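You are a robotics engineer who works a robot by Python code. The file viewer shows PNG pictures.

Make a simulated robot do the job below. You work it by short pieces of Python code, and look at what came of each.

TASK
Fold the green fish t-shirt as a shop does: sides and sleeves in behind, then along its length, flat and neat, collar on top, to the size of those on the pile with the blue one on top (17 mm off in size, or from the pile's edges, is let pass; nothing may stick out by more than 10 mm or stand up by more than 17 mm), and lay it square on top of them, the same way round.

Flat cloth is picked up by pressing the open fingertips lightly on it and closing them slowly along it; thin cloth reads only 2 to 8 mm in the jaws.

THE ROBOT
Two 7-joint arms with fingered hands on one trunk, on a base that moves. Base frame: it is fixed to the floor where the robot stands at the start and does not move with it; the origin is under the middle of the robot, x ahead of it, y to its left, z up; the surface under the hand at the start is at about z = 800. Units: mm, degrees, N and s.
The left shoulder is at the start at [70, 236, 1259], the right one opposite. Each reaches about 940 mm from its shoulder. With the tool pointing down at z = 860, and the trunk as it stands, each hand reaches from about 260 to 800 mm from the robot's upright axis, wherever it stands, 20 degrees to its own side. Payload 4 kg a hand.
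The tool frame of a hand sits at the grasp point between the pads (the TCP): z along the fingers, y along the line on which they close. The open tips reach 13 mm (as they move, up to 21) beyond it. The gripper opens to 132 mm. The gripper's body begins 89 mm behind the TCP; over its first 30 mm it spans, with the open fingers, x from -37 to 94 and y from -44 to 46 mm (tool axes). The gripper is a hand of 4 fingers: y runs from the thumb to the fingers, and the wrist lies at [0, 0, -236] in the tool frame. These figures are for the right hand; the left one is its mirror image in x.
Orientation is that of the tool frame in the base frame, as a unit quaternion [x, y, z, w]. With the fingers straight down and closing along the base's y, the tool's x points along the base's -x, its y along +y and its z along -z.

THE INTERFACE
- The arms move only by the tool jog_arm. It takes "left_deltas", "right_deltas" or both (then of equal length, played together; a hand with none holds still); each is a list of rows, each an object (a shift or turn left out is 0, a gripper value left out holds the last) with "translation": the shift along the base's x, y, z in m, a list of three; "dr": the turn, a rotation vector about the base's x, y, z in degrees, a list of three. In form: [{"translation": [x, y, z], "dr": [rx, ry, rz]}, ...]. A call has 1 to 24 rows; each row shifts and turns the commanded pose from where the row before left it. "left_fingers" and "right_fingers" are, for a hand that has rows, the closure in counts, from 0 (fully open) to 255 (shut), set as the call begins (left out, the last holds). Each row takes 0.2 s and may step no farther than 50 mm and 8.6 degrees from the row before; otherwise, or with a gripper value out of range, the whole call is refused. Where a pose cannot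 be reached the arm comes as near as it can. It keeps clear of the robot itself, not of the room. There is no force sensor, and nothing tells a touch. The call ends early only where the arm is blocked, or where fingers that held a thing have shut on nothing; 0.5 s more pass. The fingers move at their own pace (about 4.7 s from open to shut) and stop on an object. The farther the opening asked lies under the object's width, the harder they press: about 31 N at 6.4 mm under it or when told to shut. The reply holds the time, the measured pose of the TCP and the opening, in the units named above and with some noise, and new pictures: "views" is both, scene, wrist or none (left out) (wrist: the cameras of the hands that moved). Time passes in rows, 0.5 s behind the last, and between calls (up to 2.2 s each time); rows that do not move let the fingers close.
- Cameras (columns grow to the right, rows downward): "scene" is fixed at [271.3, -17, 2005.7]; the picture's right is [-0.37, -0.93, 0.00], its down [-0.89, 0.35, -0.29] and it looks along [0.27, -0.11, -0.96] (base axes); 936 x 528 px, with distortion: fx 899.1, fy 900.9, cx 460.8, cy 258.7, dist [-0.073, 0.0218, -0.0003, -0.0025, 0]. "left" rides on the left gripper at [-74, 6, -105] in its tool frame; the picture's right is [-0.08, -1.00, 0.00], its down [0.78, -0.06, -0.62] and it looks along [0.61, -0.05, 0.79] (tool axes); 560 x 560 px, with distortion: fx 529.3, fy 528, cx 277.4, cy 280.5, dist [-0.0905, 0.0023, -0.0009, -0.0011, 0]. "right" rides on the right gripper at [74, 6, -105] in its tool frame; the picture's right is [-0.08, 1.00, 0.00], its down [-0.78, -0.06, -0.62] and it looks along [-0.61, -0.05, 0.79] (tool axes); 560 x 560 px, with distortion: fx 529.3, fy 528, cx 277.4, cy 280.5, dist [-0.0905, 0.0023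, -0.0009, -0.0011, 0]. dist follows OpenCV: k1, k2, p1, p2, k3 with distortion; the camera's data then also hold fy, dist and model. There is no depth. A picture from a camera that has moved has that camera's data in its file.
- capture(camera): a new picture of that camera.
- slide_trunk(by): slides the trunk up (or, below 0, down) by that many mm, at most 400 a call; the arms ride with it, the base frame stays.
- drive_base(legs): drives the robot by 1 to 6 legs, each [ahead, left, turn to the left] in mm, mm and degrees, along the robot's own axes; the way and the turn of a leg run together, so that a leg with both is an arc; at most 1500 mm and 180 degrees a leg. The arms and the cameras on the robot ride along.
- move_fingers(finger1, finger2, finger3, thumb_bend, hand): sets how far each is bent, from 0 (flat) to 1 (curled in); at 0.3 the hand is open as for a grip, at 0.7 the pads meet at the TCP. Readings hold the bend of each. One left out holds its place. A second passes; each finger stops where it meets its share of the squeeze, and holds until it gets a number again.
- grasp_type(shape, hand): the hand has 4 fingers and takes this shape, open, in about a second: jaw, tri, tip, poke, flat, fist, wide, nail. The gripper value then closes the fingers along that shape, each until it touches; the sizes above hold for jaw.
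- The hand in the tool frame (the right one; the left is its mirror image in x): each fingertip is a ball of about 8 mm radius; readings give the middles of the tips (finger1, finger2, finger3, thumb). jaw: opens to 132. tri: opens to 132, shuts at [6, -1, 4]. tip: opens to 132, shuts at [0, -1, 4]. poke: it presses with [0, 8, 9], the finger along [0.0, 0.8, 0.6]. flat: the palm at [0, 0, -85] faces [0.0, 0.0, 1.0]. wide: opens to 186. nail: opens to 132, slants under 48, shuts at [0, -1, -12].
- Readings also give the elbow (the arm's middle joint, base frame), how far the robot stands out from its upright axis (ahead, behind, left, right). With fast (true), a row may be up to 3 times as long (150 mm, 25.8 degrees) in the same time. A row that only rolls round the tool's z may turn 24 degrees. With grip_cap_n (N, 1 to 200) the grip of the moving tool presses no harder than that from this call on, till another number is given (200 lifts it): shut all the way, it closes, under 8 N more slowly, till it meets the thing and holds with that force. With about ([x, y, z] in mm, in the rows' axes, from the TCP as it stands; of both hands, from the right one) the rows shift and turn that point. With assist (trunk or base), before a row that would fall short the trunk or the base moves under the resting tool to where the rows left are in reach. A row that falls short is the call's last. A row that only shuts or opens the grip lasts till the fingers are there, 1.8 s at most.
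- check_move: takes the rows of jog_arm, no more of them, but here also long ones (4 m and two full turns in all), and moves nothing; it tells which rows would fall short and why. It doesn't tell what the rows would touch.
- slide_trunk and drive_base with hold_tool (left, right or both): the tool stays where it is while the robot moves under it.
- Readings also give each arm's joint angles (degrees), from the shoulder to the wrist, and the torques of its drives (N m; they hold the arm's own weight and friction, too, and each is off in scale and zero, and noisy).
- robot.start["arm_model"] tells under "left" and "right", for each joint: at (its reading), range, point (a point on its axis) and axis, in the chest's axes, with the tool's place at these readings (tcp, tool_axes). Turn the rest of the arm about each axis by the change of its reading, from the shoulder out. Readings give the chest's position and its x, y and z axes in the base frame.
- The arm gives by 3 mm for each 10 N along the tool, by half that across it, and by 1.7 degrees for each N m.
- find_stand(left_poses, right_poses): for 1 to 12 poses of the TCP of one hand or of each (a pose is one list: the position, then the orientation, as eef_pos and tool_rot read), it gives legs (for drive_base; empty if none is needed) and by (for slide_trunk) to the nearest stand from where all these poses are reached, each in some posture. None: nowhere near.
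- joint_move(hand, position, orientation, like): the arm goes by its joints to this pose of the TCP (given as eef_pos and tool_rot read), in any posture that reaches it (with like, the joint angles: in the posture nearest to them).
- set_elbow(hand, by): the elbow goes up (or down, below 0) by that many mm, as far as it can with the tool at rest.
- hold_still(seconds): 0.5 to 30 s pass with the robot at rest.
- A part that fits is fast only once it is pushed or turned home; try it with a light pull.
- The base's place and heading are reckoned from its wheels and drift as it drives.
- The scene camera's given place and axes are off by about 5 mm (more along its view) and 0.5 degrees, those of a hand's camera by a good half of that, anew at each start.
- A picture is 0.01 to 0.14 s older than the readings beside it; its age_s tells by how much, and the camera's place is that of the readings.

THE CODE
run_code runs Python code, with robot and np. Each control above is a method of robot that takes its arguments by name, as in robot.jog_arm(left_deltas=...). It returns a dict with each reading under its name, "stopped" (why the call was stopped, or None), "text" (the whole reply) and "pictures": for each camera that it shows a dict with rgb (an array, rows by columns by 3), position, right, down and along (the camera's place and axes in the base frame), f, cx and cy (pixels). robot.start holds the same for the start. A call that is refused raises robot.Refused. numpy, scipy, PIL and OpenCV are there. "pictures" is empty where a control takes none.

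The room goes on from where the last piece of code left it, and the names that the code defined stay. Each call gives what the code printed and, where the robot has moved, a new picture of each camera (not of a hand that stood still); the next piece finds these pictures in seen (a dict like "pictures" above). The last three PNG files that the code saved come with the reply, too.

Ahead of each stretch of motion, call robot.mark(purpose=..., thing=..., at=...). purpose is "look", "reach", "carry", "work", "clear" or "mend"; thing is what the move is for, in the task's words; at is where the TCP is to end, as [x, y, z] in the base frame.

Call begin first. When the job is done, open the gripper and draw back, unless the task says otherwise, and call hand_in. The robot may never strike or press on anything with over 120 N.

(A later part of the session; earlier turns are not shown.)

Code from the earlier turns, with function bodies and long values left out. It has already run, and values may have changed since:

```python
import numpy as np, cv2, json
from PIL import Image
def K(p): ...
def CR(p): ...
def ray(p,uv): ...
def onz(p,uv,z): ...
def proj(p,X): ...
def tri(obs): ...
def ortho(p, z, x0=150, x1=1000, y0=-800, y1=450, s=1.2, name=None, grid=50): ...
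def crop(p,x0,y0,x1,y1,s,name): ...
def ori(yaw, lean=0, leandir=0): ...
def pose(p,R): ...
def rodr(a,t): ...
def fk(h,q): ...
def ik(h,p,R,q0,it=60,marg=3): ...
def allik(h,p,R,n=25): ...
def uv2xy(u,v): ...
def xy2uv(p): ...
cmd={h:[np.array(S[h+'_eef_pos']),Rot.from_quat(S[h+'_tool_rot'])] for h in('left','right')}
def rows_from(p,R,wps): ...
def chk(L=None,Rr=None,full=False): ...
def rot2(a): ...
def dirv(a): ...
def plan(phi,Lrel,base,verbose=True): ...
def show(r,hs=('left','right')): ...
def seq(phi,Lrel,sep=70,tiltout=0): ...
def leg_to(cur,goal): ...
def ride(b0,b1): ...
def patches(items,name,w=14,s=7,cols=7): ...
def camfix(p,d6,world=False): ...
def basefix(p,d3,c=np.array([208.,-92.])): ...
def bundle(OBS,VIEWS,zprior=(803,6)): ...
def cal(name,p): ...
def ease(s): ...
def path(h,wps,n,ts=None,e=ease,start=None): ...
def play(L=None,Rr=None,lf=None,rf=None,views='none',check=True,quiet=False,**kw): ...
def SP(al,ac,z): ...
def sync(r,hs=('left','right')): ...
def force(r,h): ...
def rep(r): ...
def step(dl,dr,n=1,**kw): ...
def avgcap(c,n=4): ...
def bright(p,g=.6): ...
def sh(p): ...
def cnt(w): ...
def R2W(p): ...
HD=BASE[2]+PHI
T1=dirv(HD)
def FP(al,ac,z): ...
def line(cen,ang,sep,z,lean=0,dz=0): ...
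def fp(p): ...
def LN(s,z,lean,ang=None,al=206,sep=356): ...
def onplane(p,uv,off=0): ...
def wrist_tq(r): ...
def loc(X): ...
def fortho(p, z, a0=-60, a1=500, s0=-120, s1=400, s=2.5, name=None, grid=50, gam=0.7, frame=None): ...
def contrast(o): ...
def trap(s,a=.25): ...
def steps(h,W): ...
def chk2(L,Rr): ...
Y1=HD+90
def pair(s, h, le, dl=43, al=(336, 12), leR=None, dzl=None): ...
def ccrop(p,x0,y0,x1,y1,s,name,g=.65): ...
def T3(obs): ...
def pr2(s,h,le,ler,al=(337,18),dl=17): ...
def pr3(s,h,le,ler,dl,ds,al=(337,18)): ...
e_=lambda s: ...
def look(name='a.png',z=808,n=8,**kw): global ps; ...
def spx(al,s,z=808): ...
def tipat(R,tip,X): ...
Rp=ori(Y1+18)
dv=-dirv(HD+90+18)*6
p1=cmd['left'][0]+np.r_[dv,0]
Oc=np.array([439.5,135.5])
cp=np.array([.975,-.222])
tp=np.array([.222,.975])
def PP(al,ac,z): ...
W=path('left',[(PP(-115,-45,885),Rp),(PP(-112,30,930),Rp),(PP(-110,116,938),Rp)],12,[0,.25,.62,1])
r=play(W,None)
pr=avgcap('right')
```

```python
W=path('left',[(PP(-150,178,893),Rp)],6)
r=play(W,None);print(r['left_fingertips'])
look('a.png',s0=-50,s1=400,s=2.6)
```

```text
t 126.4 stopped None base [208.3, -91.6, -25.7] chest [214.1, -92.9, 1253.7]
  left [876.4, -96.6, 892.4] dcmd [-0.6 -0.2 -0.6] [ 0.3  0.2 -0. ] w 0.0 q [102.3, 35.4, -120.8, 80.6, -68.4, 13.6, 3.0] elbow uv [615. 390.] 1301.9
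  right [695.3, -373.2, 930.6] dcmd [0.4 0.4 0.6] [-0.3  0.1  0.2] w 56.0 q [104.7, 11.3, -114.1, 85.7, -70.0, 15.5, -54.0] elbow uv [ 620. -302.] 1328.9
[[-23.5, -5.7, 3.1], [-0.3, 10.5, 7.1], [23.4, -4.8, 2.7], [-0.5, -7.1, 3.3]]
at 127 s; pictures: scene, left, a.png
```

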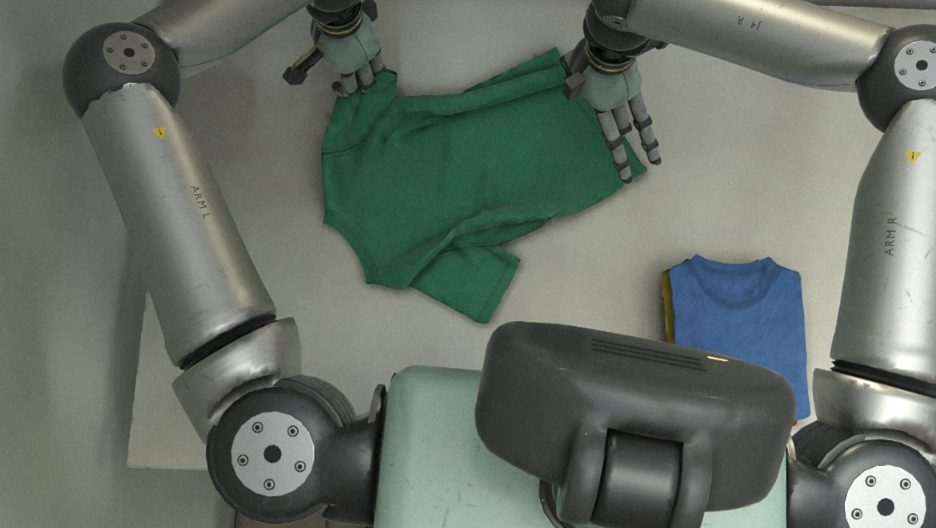

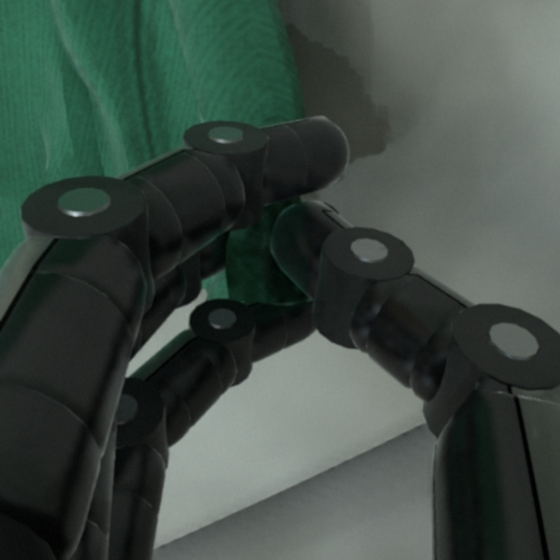

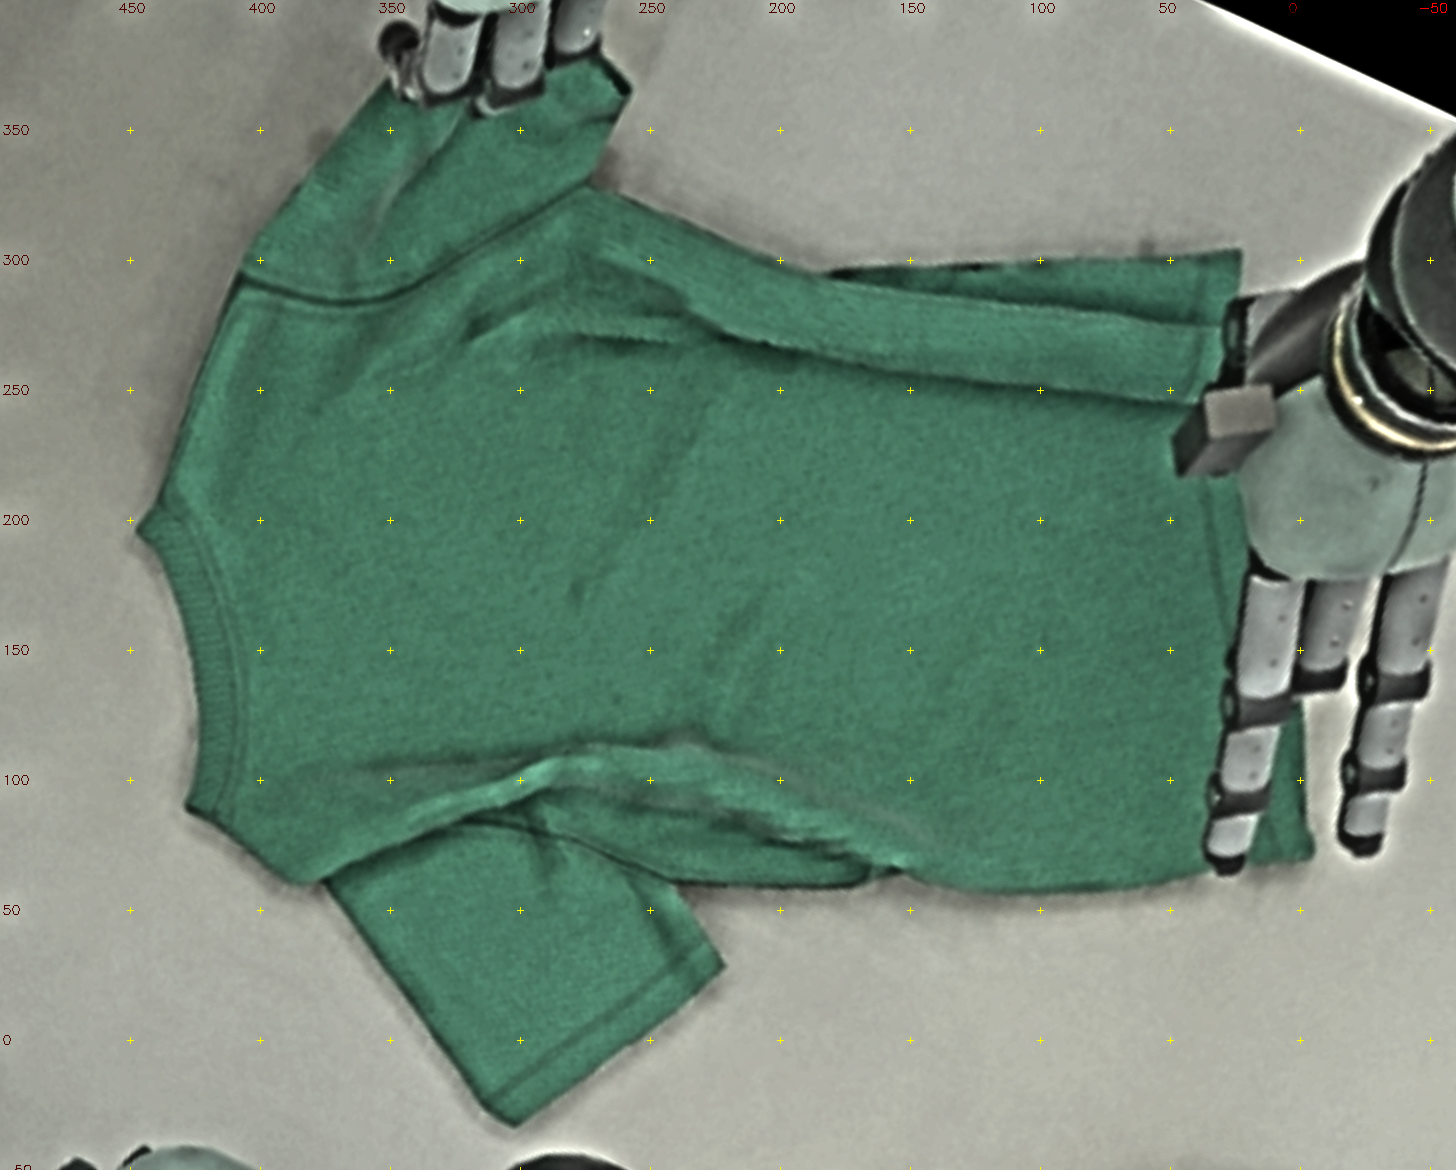

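```python
Oc=np.array([437.5,142.5]);cp=np.array([.984,-.178]);tp=np.array([.178,.984])
Rq=ori(Y1+28,12,HD+28)
W=path('left',[(PP(-122,135,925),Rp),(PP(-104,84,953),ori(Y1+20)),(PP(-104,15,903),ori(Y1+24,6,HD+24)),(PP(-106,-50,848),Rq)],15,[0,.2,.42,.71,1],lambda s:trap(s,.2));print(steps('left',W))
robot.mark(purpose='work',thing='green fish t-shirt',at=W[-1][0].tolist())
r=play(W,None);print(r['left_fingertips'])
look('a.png',s0=-50,s1=350,s=2.6)
pr=avgcap('right');Image.fromarray(contrast(bright(pr)['rgb'])).resize((1120,1120),Image.BICUBIC).save('c.png')
```

```text
(27, np.float64(2.5))
t 130.6 stopped None base [208.3, -91.6, -25.7] chest [213.2, -93.1, 1254.6]
  left [647.4, -121.6, 847.6] dcmd [-0.7  0.5 -0.4] [-0.1  0.2 -0.3] w 0.0 q [99.0, 24.4, -121.2, 123.5, -73.2, -12.9, 64.7] elbow uv [642. 328.] 1290.1
  right [695.1, -373.7, 930.6] dcmd [ 0.2 -0.1  0.6] [-0.2 -0.   0.2] w 56.0 q [104.5, 11.2, -114.2, 85.5, -69.9, 15.5, -54.1] elbow uv [ 621. -302.] 1329.1
[[-23.5, -5.7, 3.1], [-0.3, 10.5, 7.1], [23.4, -4.8, 2.7], [-0.5, -7.1, 3.3]]
at 131 s; pictures: scene, left, a.png, c.png
```

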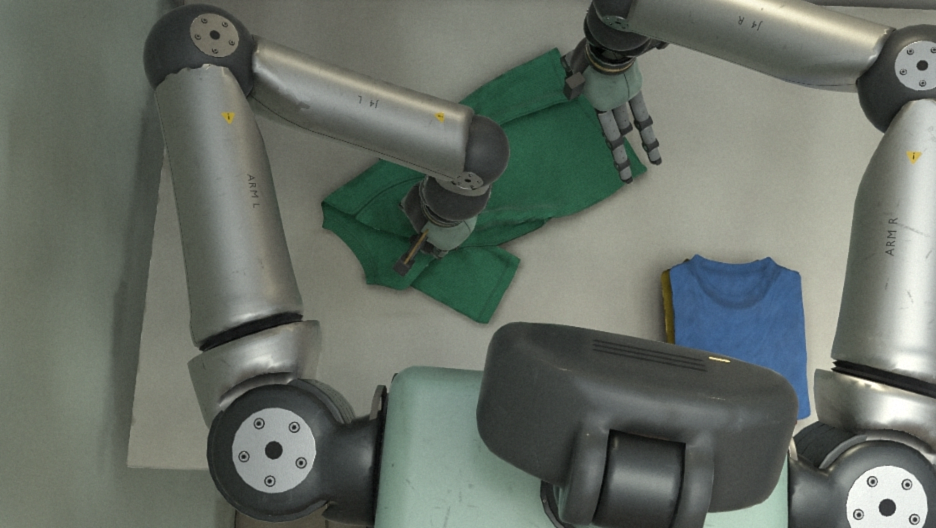

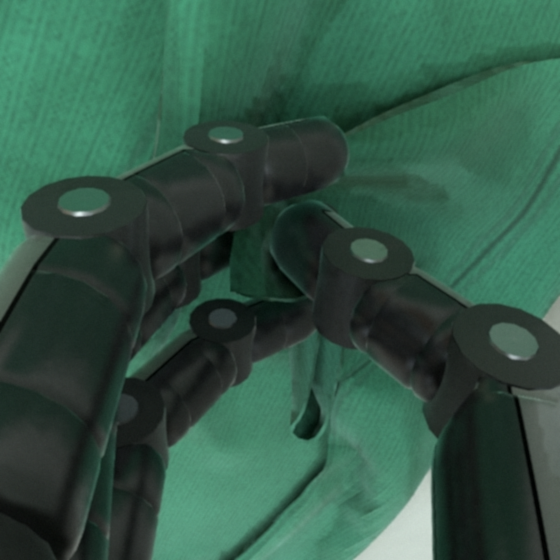

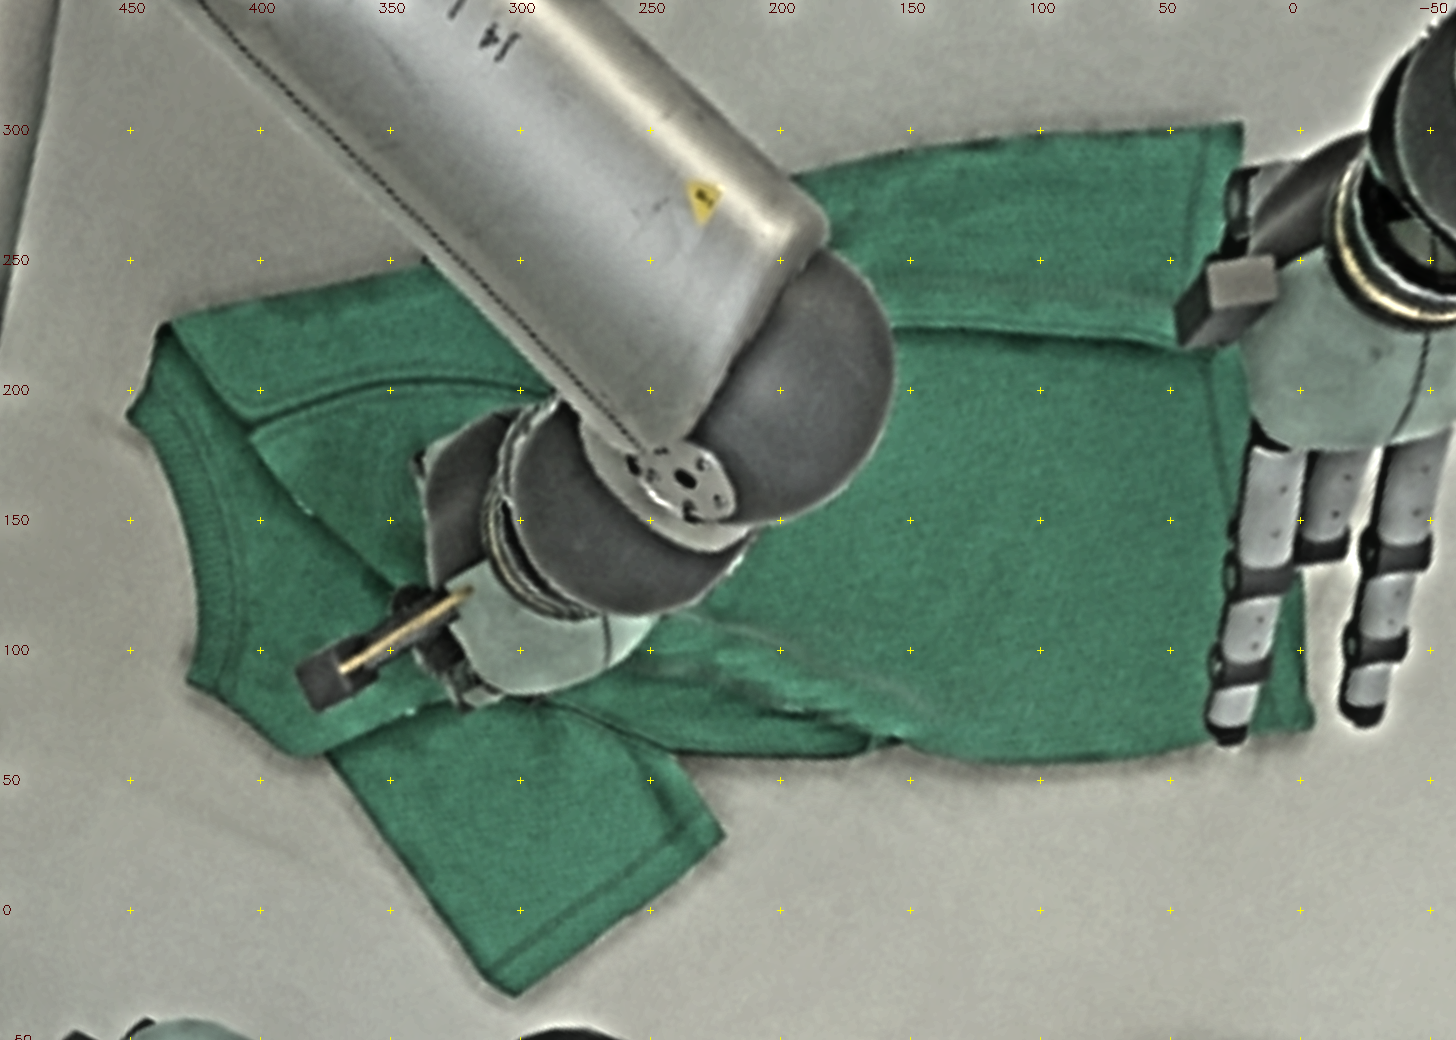

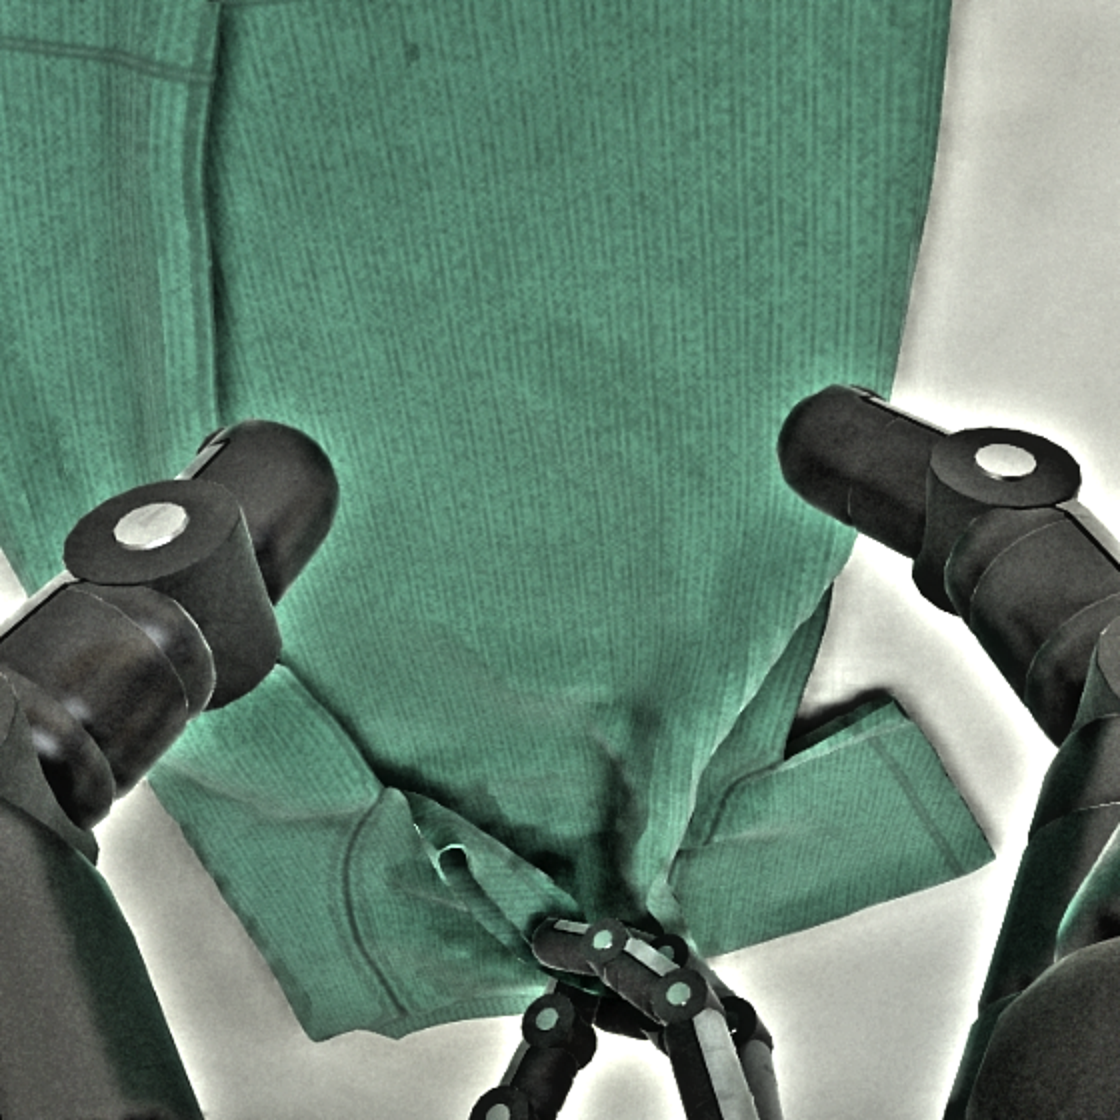

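```python
Rq=ori(Y1-12,14,HD-12)
r=play(path('left',[(PP(-108,-51,848),Rq)],7,e=trap),None)
pr=avgcap('right');ccrop(pr,100,320,440,560,4,'a.png')
```

```text
t 132.4 stopped None base [208.3, -91.6, -25.7] chest [213.1, -93.0, 1256.8]
  left [646.9, -123.7, 847.5] dcmd [-0.7  0.6 -0.5] [ 0.  -0.3 -0.1] w 0.0 q [100.3, 27.7, -125.0, 129.8, -66.9, -24.4, 26.0] elbow uv [635. 349.] 1295.9
  right [695.1, -373.5, 930.6] dcmd [0.2 0.1 0.6] [-0.2 -0.   0.2] w 56.0 q [104.3, 11.2, -114.3, 85.4, -69.8, 15.3, -54.1] elbow uv [ 621. -301.] 1330.0
at 134 s; pictures: scene, left, a.png
```

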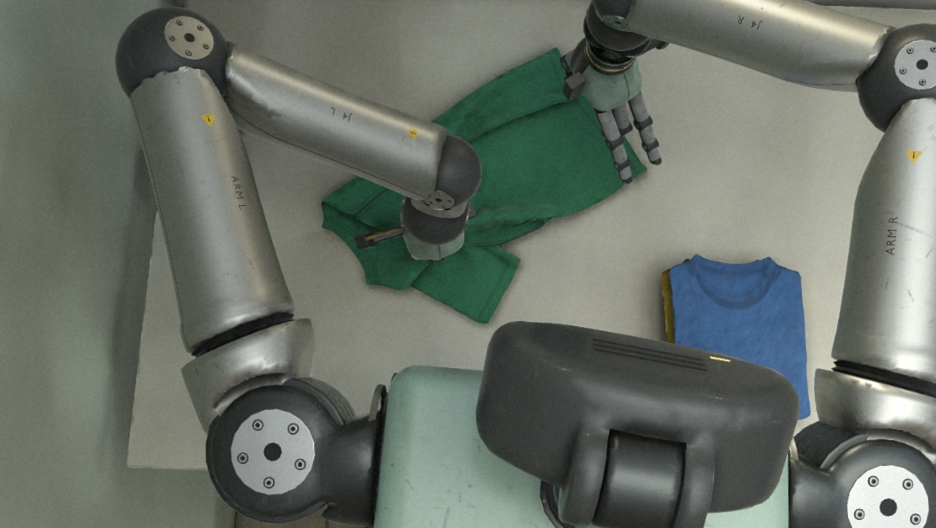

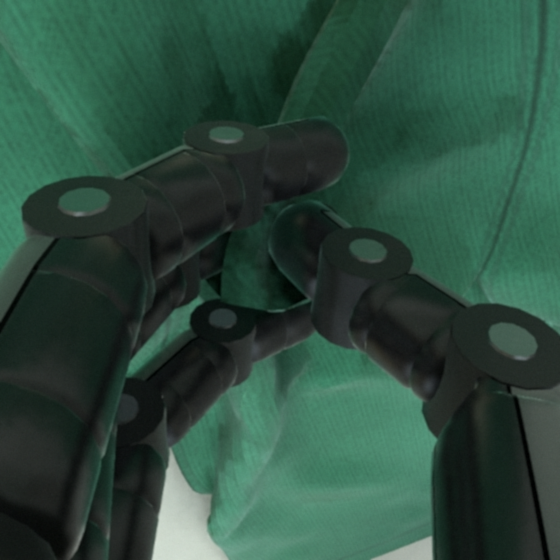

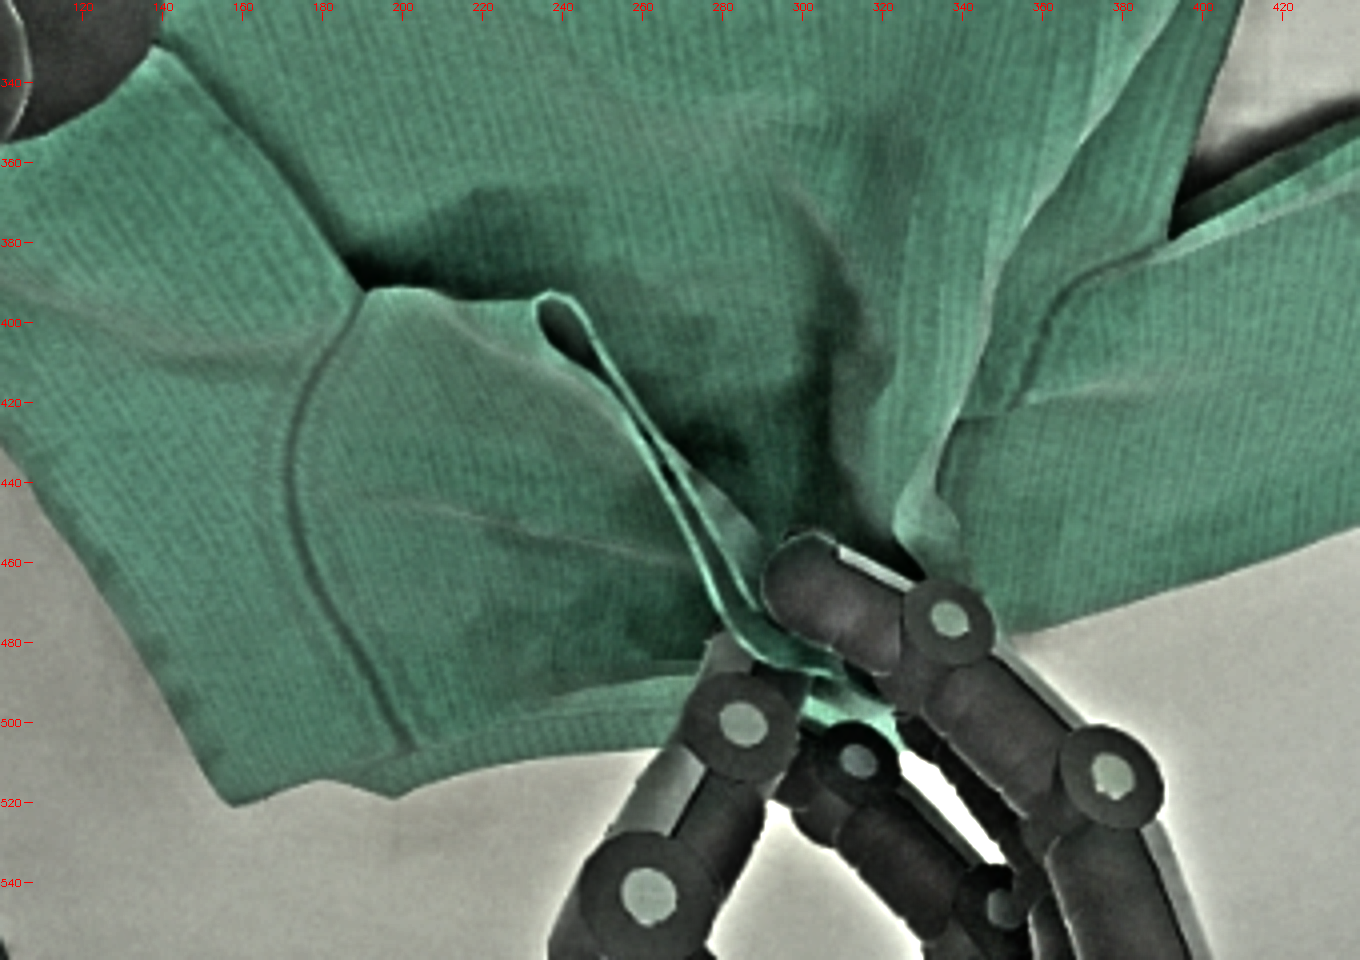

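```python
pl0,Rl0=cmd['left']
RL=ori(Y1-7,2,HD-7);RR_=ori(Y1+7,2,HD+7)
WL=[(pl0,Rl0)]*2+path('left',[(pl0+np.r_[-T1*8,6],ori(Y1-12,11,HD-12)),(FP(315,60,880),ori(Y1-10,4,HD)),(FP(300,-17,858),RL)],13,[0,.3,.6,1],trap)
WR=path('right',[(FP(17,86,858),RR_)],15,e=trap)
robot.mark(purpose='reach',thing='green fish t-shirt',at=FP(300,-17,818).tolist())
r=play(WL,WR,lf=cnt(42),rf=cnt(42))
look('a.png',s0=-80,s1=330,s=2.6)
```

```text
t 137.9 stopped None base [208.3, -91.6, -25.7] chest [212.6, -93.8, 1256.2]
  left [520.5, -156.1, 857.9] dcmd [-0.6 -0.1 -0.1] [ 0.3 -0.2  0.1] w 41.3 q [97.8, 15.2, -117.2, 134.3, -68.2, -13.1, 48.3] elbow uv [655. 272.] 1289.1
  right [644.9, -430.2, 858.2] dcmd [-0.1  0.3  0.2] [ 0.1 -0.2  0.1] w 42.6 q [98.7, 23.4, -118.4, 95.4, -62.6, 4.2, -55.7] elbow uv [ 606. -373.] 1291.8
at 138 s; pictures: scene, right, left, a.png
```

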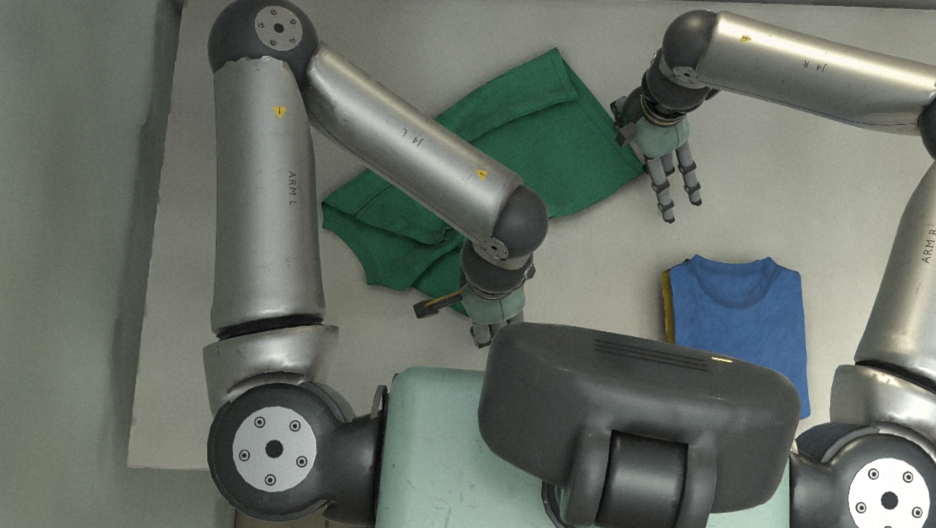

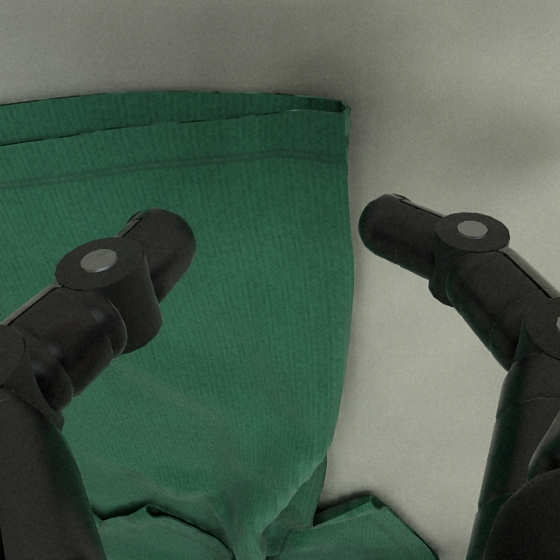

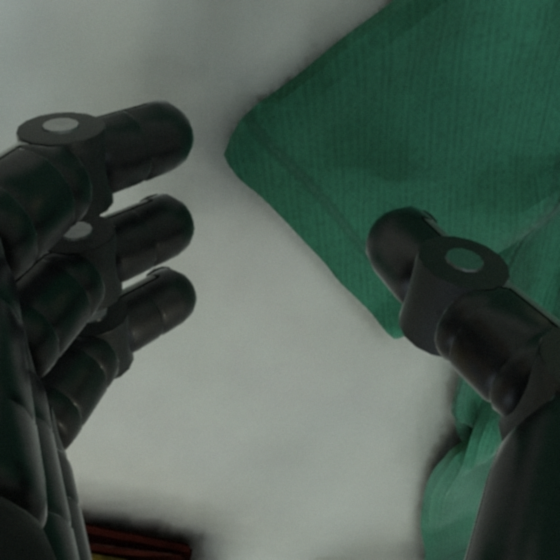

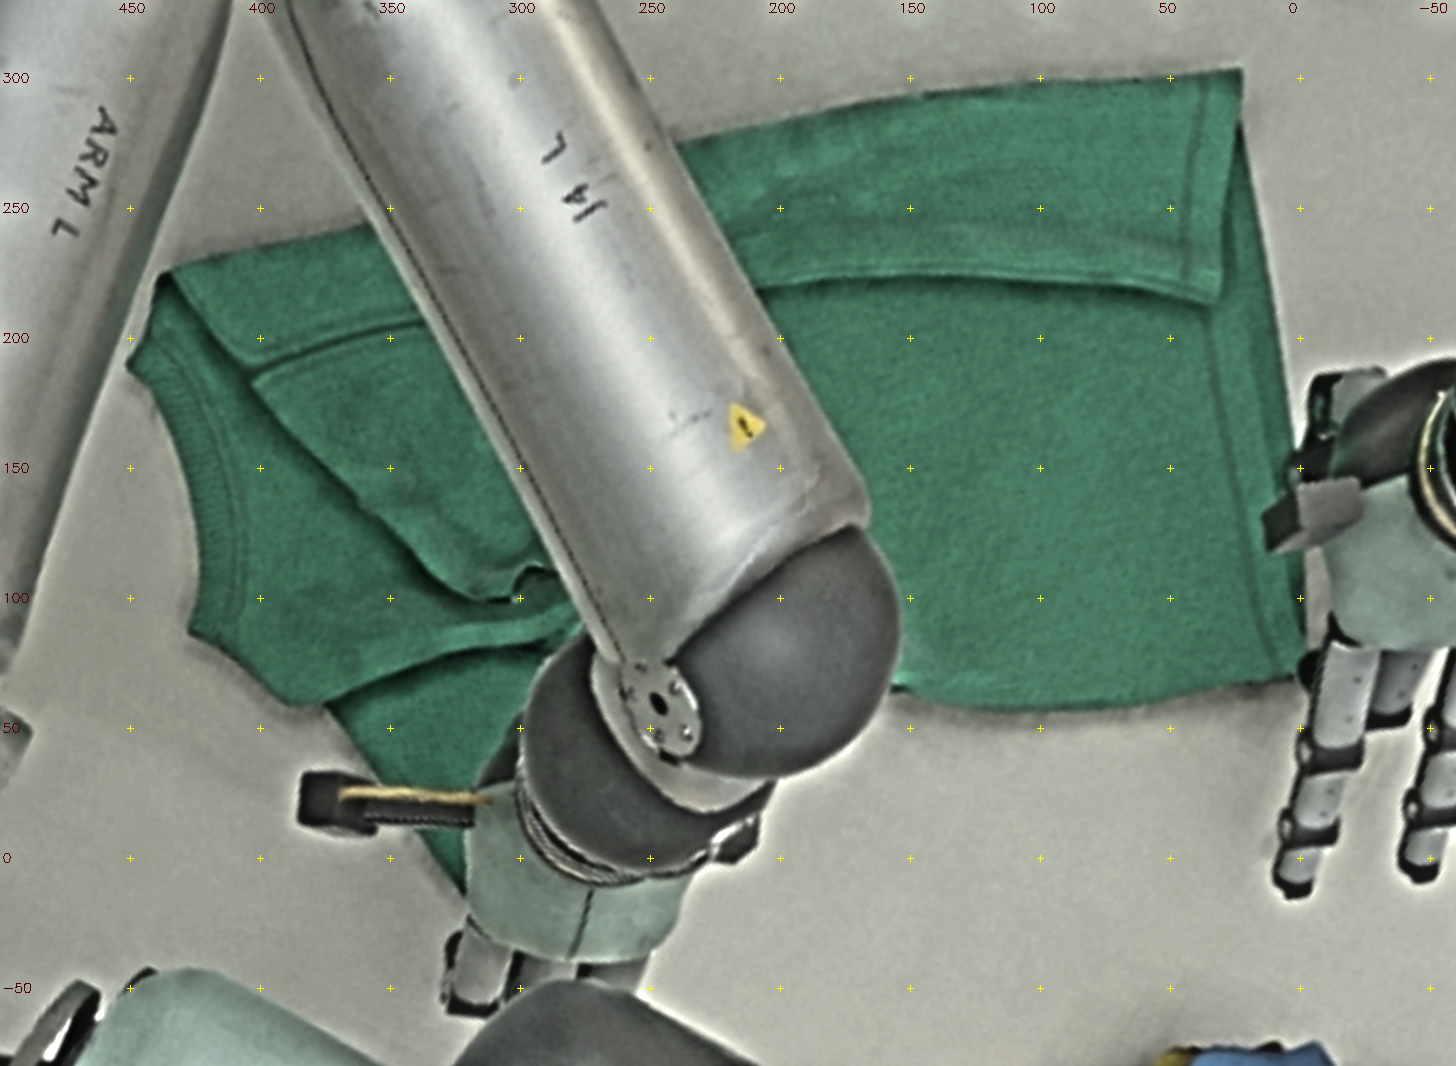

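```python
pl=cal('l',seen['left']);pr=cal('r',seen['right'])
cL=fp(onz(pl,(225,155),807));print('sleeve corner',cL,fp(onz(pl,(250,105),807)),fp(onz(pl,(395,338),807)))
cR=fp(onz(pr,(349,108),808));e1=fp(onz(pr,(349,160),808));e2=fp(onz(pr,(354,250),808));print('hem corner',cR,e1,e2,'top edge',fp(onz(pr,(150,130),808)))
gL=cL+np.array([-.13,.99])*16+[1,0];gR=np.array([cR[0]+21,np.interp(cR[0]+21,[e1[0],e2[0]],[e1[1],e2[1]])+16]);print(gL,gR)
r=play(path('left',[(FP(*gL,817.5),RL)],5),path('right',[(FP(*gR,814.5),RR_)],5),quiet=True);rep(r)
```

```text
sleeve corner [300.4 -32.5] [315.8 -23.6] [216.   28.4]
hem corner [ 0.2 69. ] [17.4 66.9] [52.6 60.6] top edge [ 11.1 130.9]
[299.32 -16.66] [21.2        82.21988636]
 l cmd 817.5 dz 1.1 tipz 4.5 w 41.4 tq [16.19  1.15  5.94  2.06  0.05] | r cmd 814.5 dz 0.7 tipz -3.8 w 42.7 tq [18.36  1.52  8.27 -2.58  0.33] |
at 139 s; pictures: scene, right, left
```

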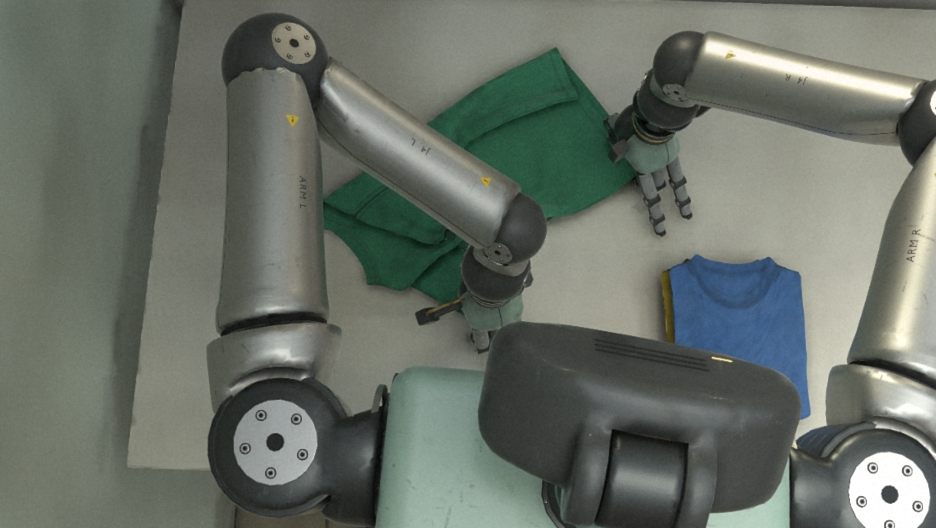

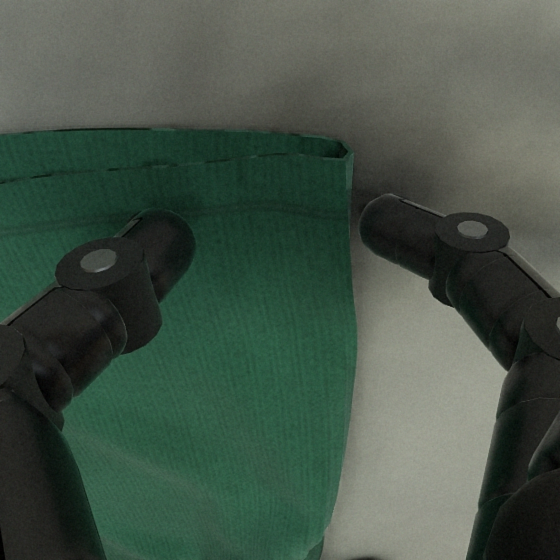

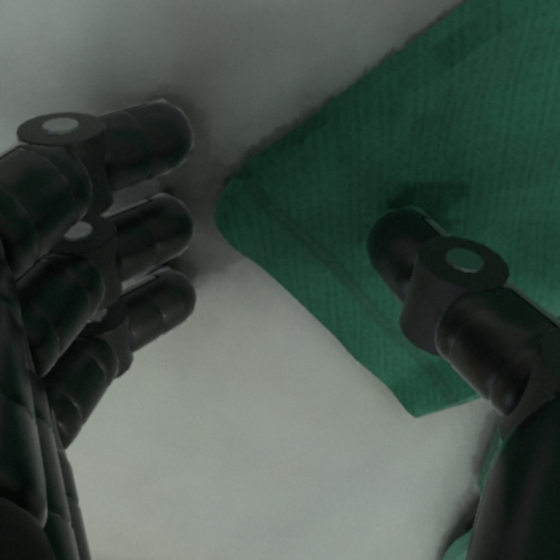

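```python
r=step([0,0,-1],[0,0,-2],n=1);rep(r)
r=step([0,0,0],[0,0,0],n=5,lf=cnt(14),rf=cnt(14),grip_cap_n=12);rep(r);print(r['left_fingertips'],r['right_fingertips'])
```

```text
l cmd 816.5 dz 1.7 tipz 4.6 w 41.9 tq [15.63  0.73  5.88  1.67  0.14] | r cmd 812.5 dz 2.3 tipz -3.8 w 42.9 tq [16.4   1.59  7.55 -2.5   0.31] |
 l cmd 816.5 dz 0.5 tipz 4.3 w 9.4 tq [16.77  1.33  6.29  2.42 -0.1 ] | r cmd 812.5 dz 1.6 tipz 0.5 w 10.1 tq [16.9   2.13  7.8  -2.31  0.16] |
[[-23.0, 10.7, 4.4], [-0.4, 11.4, 5.7], [23.1, 10.8, 5.1], [0.6, -10.3, 2.0]] [[23.7, 90.0, -1.9], [-1.1, 10.8, 3.3], [-23.3, 90.4, -2.3], [0.6, -12.1, 3.0]]
at 142 s; pictures: scene, right, left
```

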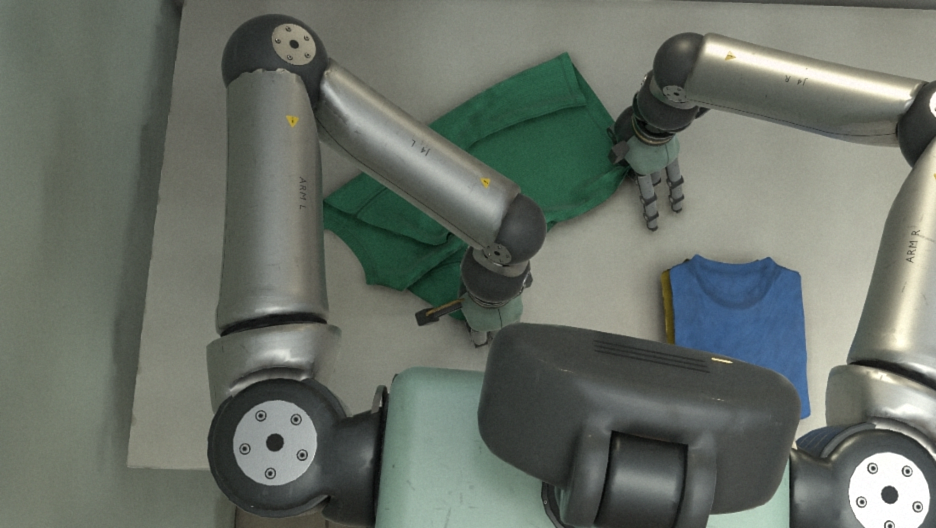

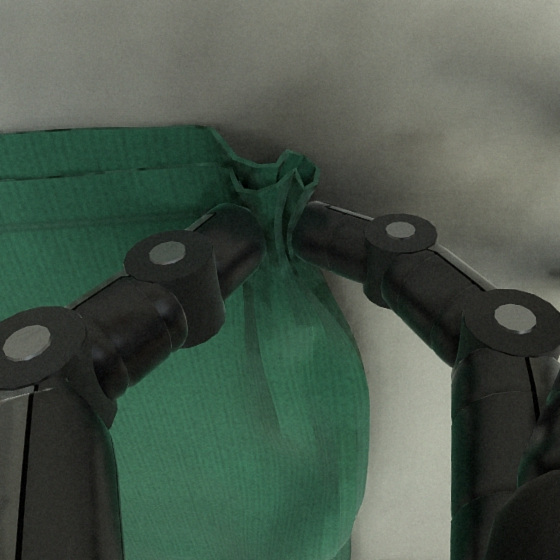

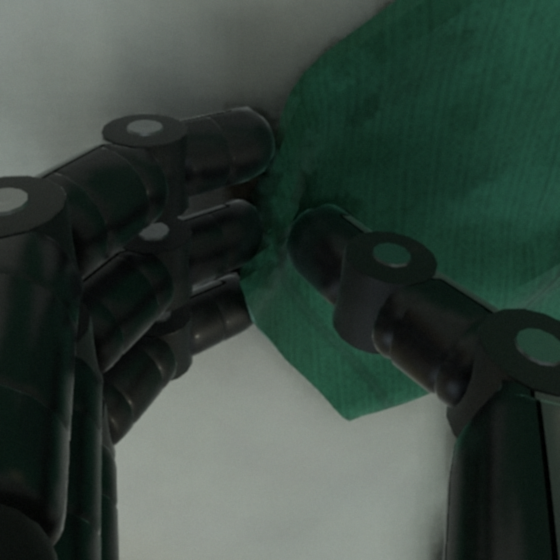

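```python
r=step([0,0,0],[0,0,0],n=3,lf=255,rf=255,grip_cap_n=12);rep(r);print(r['left_fingertips'],r['right_fingertips'])
Oc=np.array([439.5,140.])
robot.mark(purpose='work',thing='green fish t-shirt',at=PP(-110,-232,835).tolist())
WL=path('left',[(FP(299,-22,832),RL),(PP(-110,-228,838),ori(Y1+3))],7,[0,.3,1]);WR=path('right',[(FP(19,81,826),RR_),(PP(-428,-146,830),ori(Y1+9))],7,[0,.3,1])
print(fp(WL[-1][0]),fp(WR[-1][0]))
r=play(WL,WR);print(r['left_fingertips'],r['right_fingertips'])
look('a.png',s0=-110,s1=330,s=2.6)
```

```text
l cmd 816.5 dz 0.9 tipz 3.4 w 2.2 tq [16.29  0.94  6.52  2.85  0.16] | r cmd 812.5 dz 1.5 tipz 2.2 w 8.2 tq [16.61  1.7   7.36 -2.34  0.05] |
[[-23.7, 4.3, 2.5], [0.3, 10.6, 6.3], [22.3, 4.0, 2.8], [-0.2, -7.6, 1.8]] [[23.1, 85.3, 1.5], [-0.3, 7.0, 2.7], [-23.0, 80.5, 2.8], [0.4, -10.1, 1.9]]
[290.7 -64.8] [-7.6 72.5]
t 146.0 stopped None base [208.3, -91.6, -25.7] chest [212.7, -93.9, 1256.1]
  left [473.7, -168.7, 837.6] dcmd [-0.4  0.2 -0.4] [ 0.2  0.1 -0. ] w 0.0 q [92.8, 8.5, -116.8, 132.9, -68.3, -15.4, 63.6] elbow uv [659. 231.] 1260.0
  right [633.4, -455.4, 830.9] dcmd [-0.   0.7  0.9] [-0.1 -0.3  0.1] w 7.7 q [97.0, 24.2, -121.6, 92.7, -60.8, 4.6, -61.0] elbow uv [ 605. -379.] 1279.8
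[[-22.6, -0.3, 3.0], [-0.2, 10.5, 7.1], [23.1, -0.2, 3.1], [-0.6, -7.2, 1.8]] [[22.9, 78.1, 4.2], [-0.3, 7.0, 2.7], [-22.8, 78.0, 4.1], [0.4, -10.1, 1.9]]
at 146 s; pictures: scene, right, left, a.png
```

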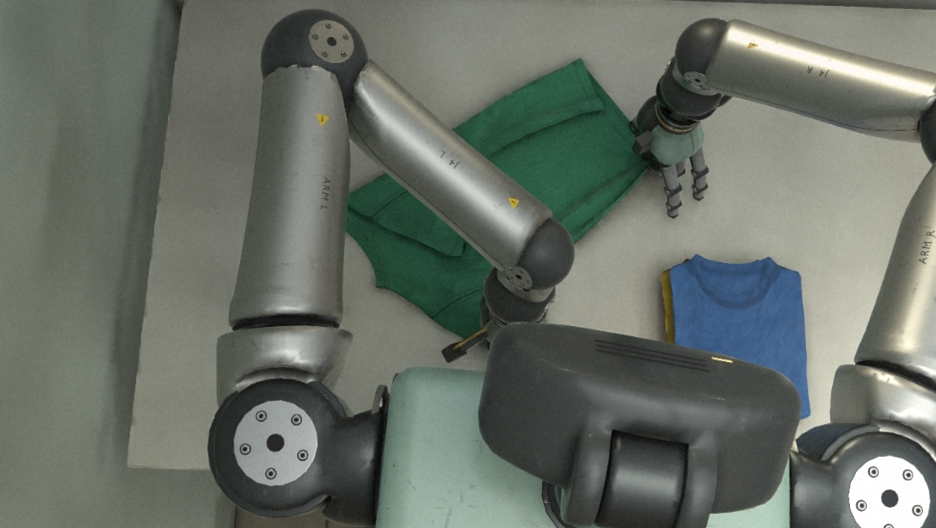

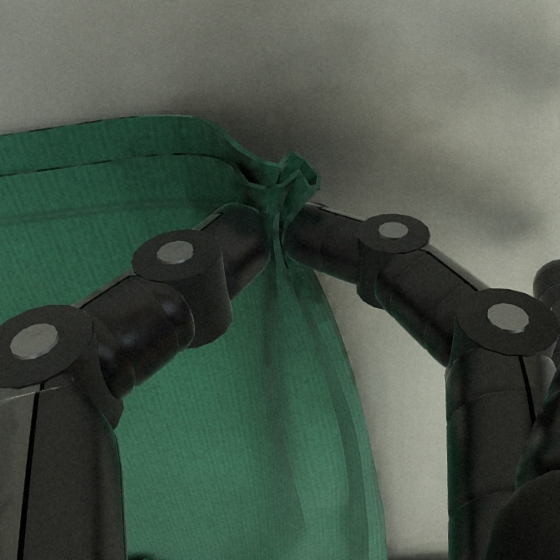

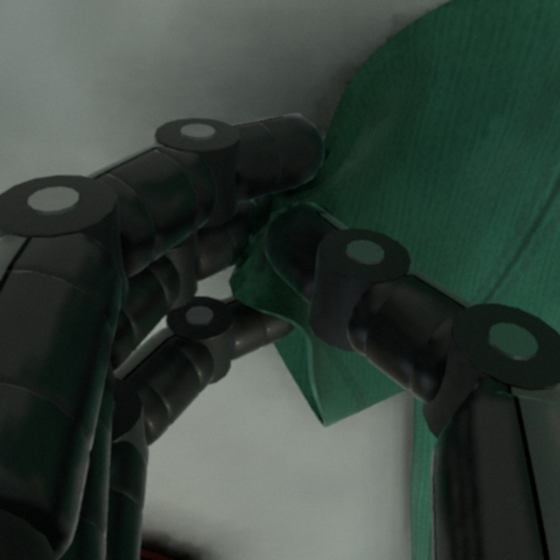

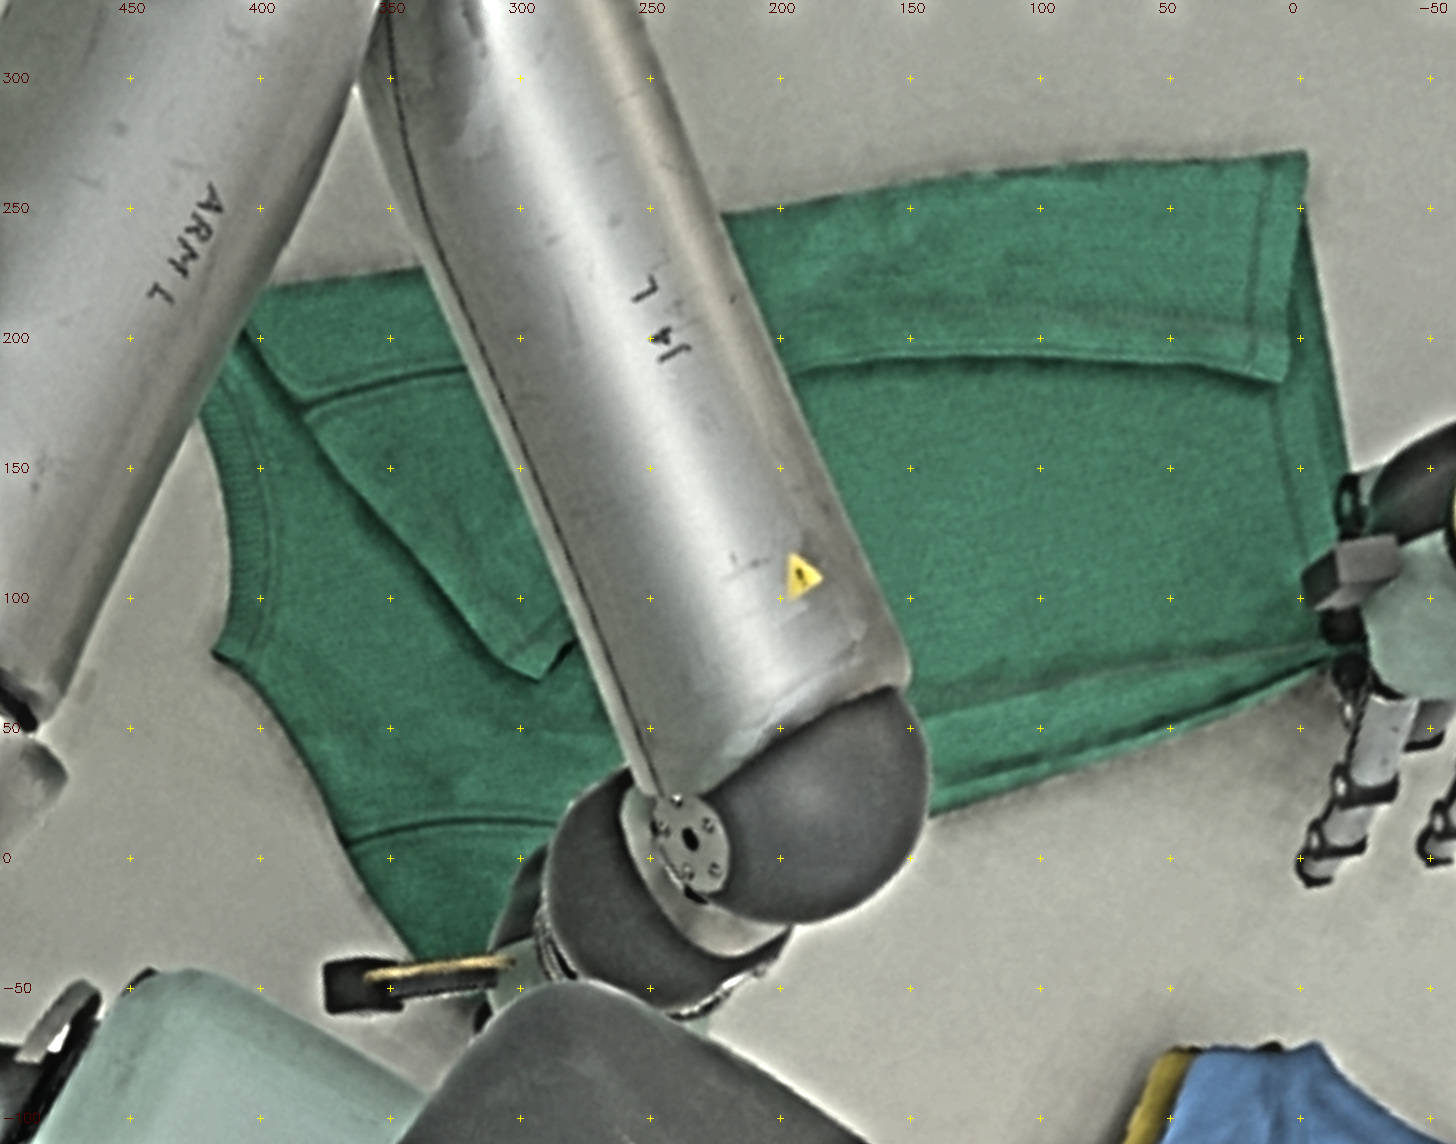

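```python
nF=np.array([.125,.992])
def FL(n,z): q=np.array([305.8,55])+nF*n;return FP(q[0],q[1],z)
def FR(n,z): q=np.array([-5,94])+nF*n;return FP(q[0],q[1],z)
Y2=Y1+7;H2=HD+7
KL=[(FL(-70,893),ori(Y2,-3,H2)),(FL(0,934),ori(Y2,-7,H2)),(FL(62,888),ori(Y2,-11,H2)),(FL(119,838),ori(Y2,-15,H2))]
KR=[(FR(-13,841),ori(Y2,-3,H2)),(FR(1,850),ori(Y2,-7,H2)),(FR(14,842),ori(Y2,-11,H2)),(FR(27,830),ori(Y2,-15,H2))]
ts=[0,.24,.5,.75,1];e_=lambda s:trap(s,.22)
WL=path('left',KL,15,ts,e_);WR=path('right',KR,15,ts,e_);print(steps('left',WL),steps('right',WR))
robot.mark(purpose='work',thing='green fish t-shirt',at=KL[-1][0].tolist())
r=play(WL,WR);print(r['left_fingertips'],r['right_fingertips'])
look('a.png',s0=-30,s1=330,s=2.7)
```

```text
(29, np.float64(1.6)) (6, np.float64(1.4))
t 150.3 stopped None base [208.3, -91.6, -25.7] chest [213.6, -92.8, 1254.4]
  left [708.4, -121.1, 837.5] dcmd [-0.6  0.1 -0.5] [ 0.4 -0.3 -0.2] w 0.0 q [97.0, 38.4, -120.8, 101.4, -61.1, 14.6, 8.7] elbow uv [609. 405.] 1273.9
  right [681.4, -446.6, 830.3] dcmd [ 0.3 -0.1  0.3] [-0.1 -0.5 -0.1] w 7.4 q [93.3, 1.2, -127.9, 57.3, -73.3, 27.3, -71.7] elbow uv [ 633. -245.] 1256.0
[[-22.9, -1.0, 1.4], [-0.2, 10.5, 7.1], [23.1, -0.2, 3.1], [-0.2, -5.2, 1.7]] [[22.9, 78.1, 4.2], [0.5, 8.9, 4.2], [-22.8, 78.0, 4.1], [0.4, -10.1, 1.9]]
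at 150 s; pictures: scene, right, left, a.png
```

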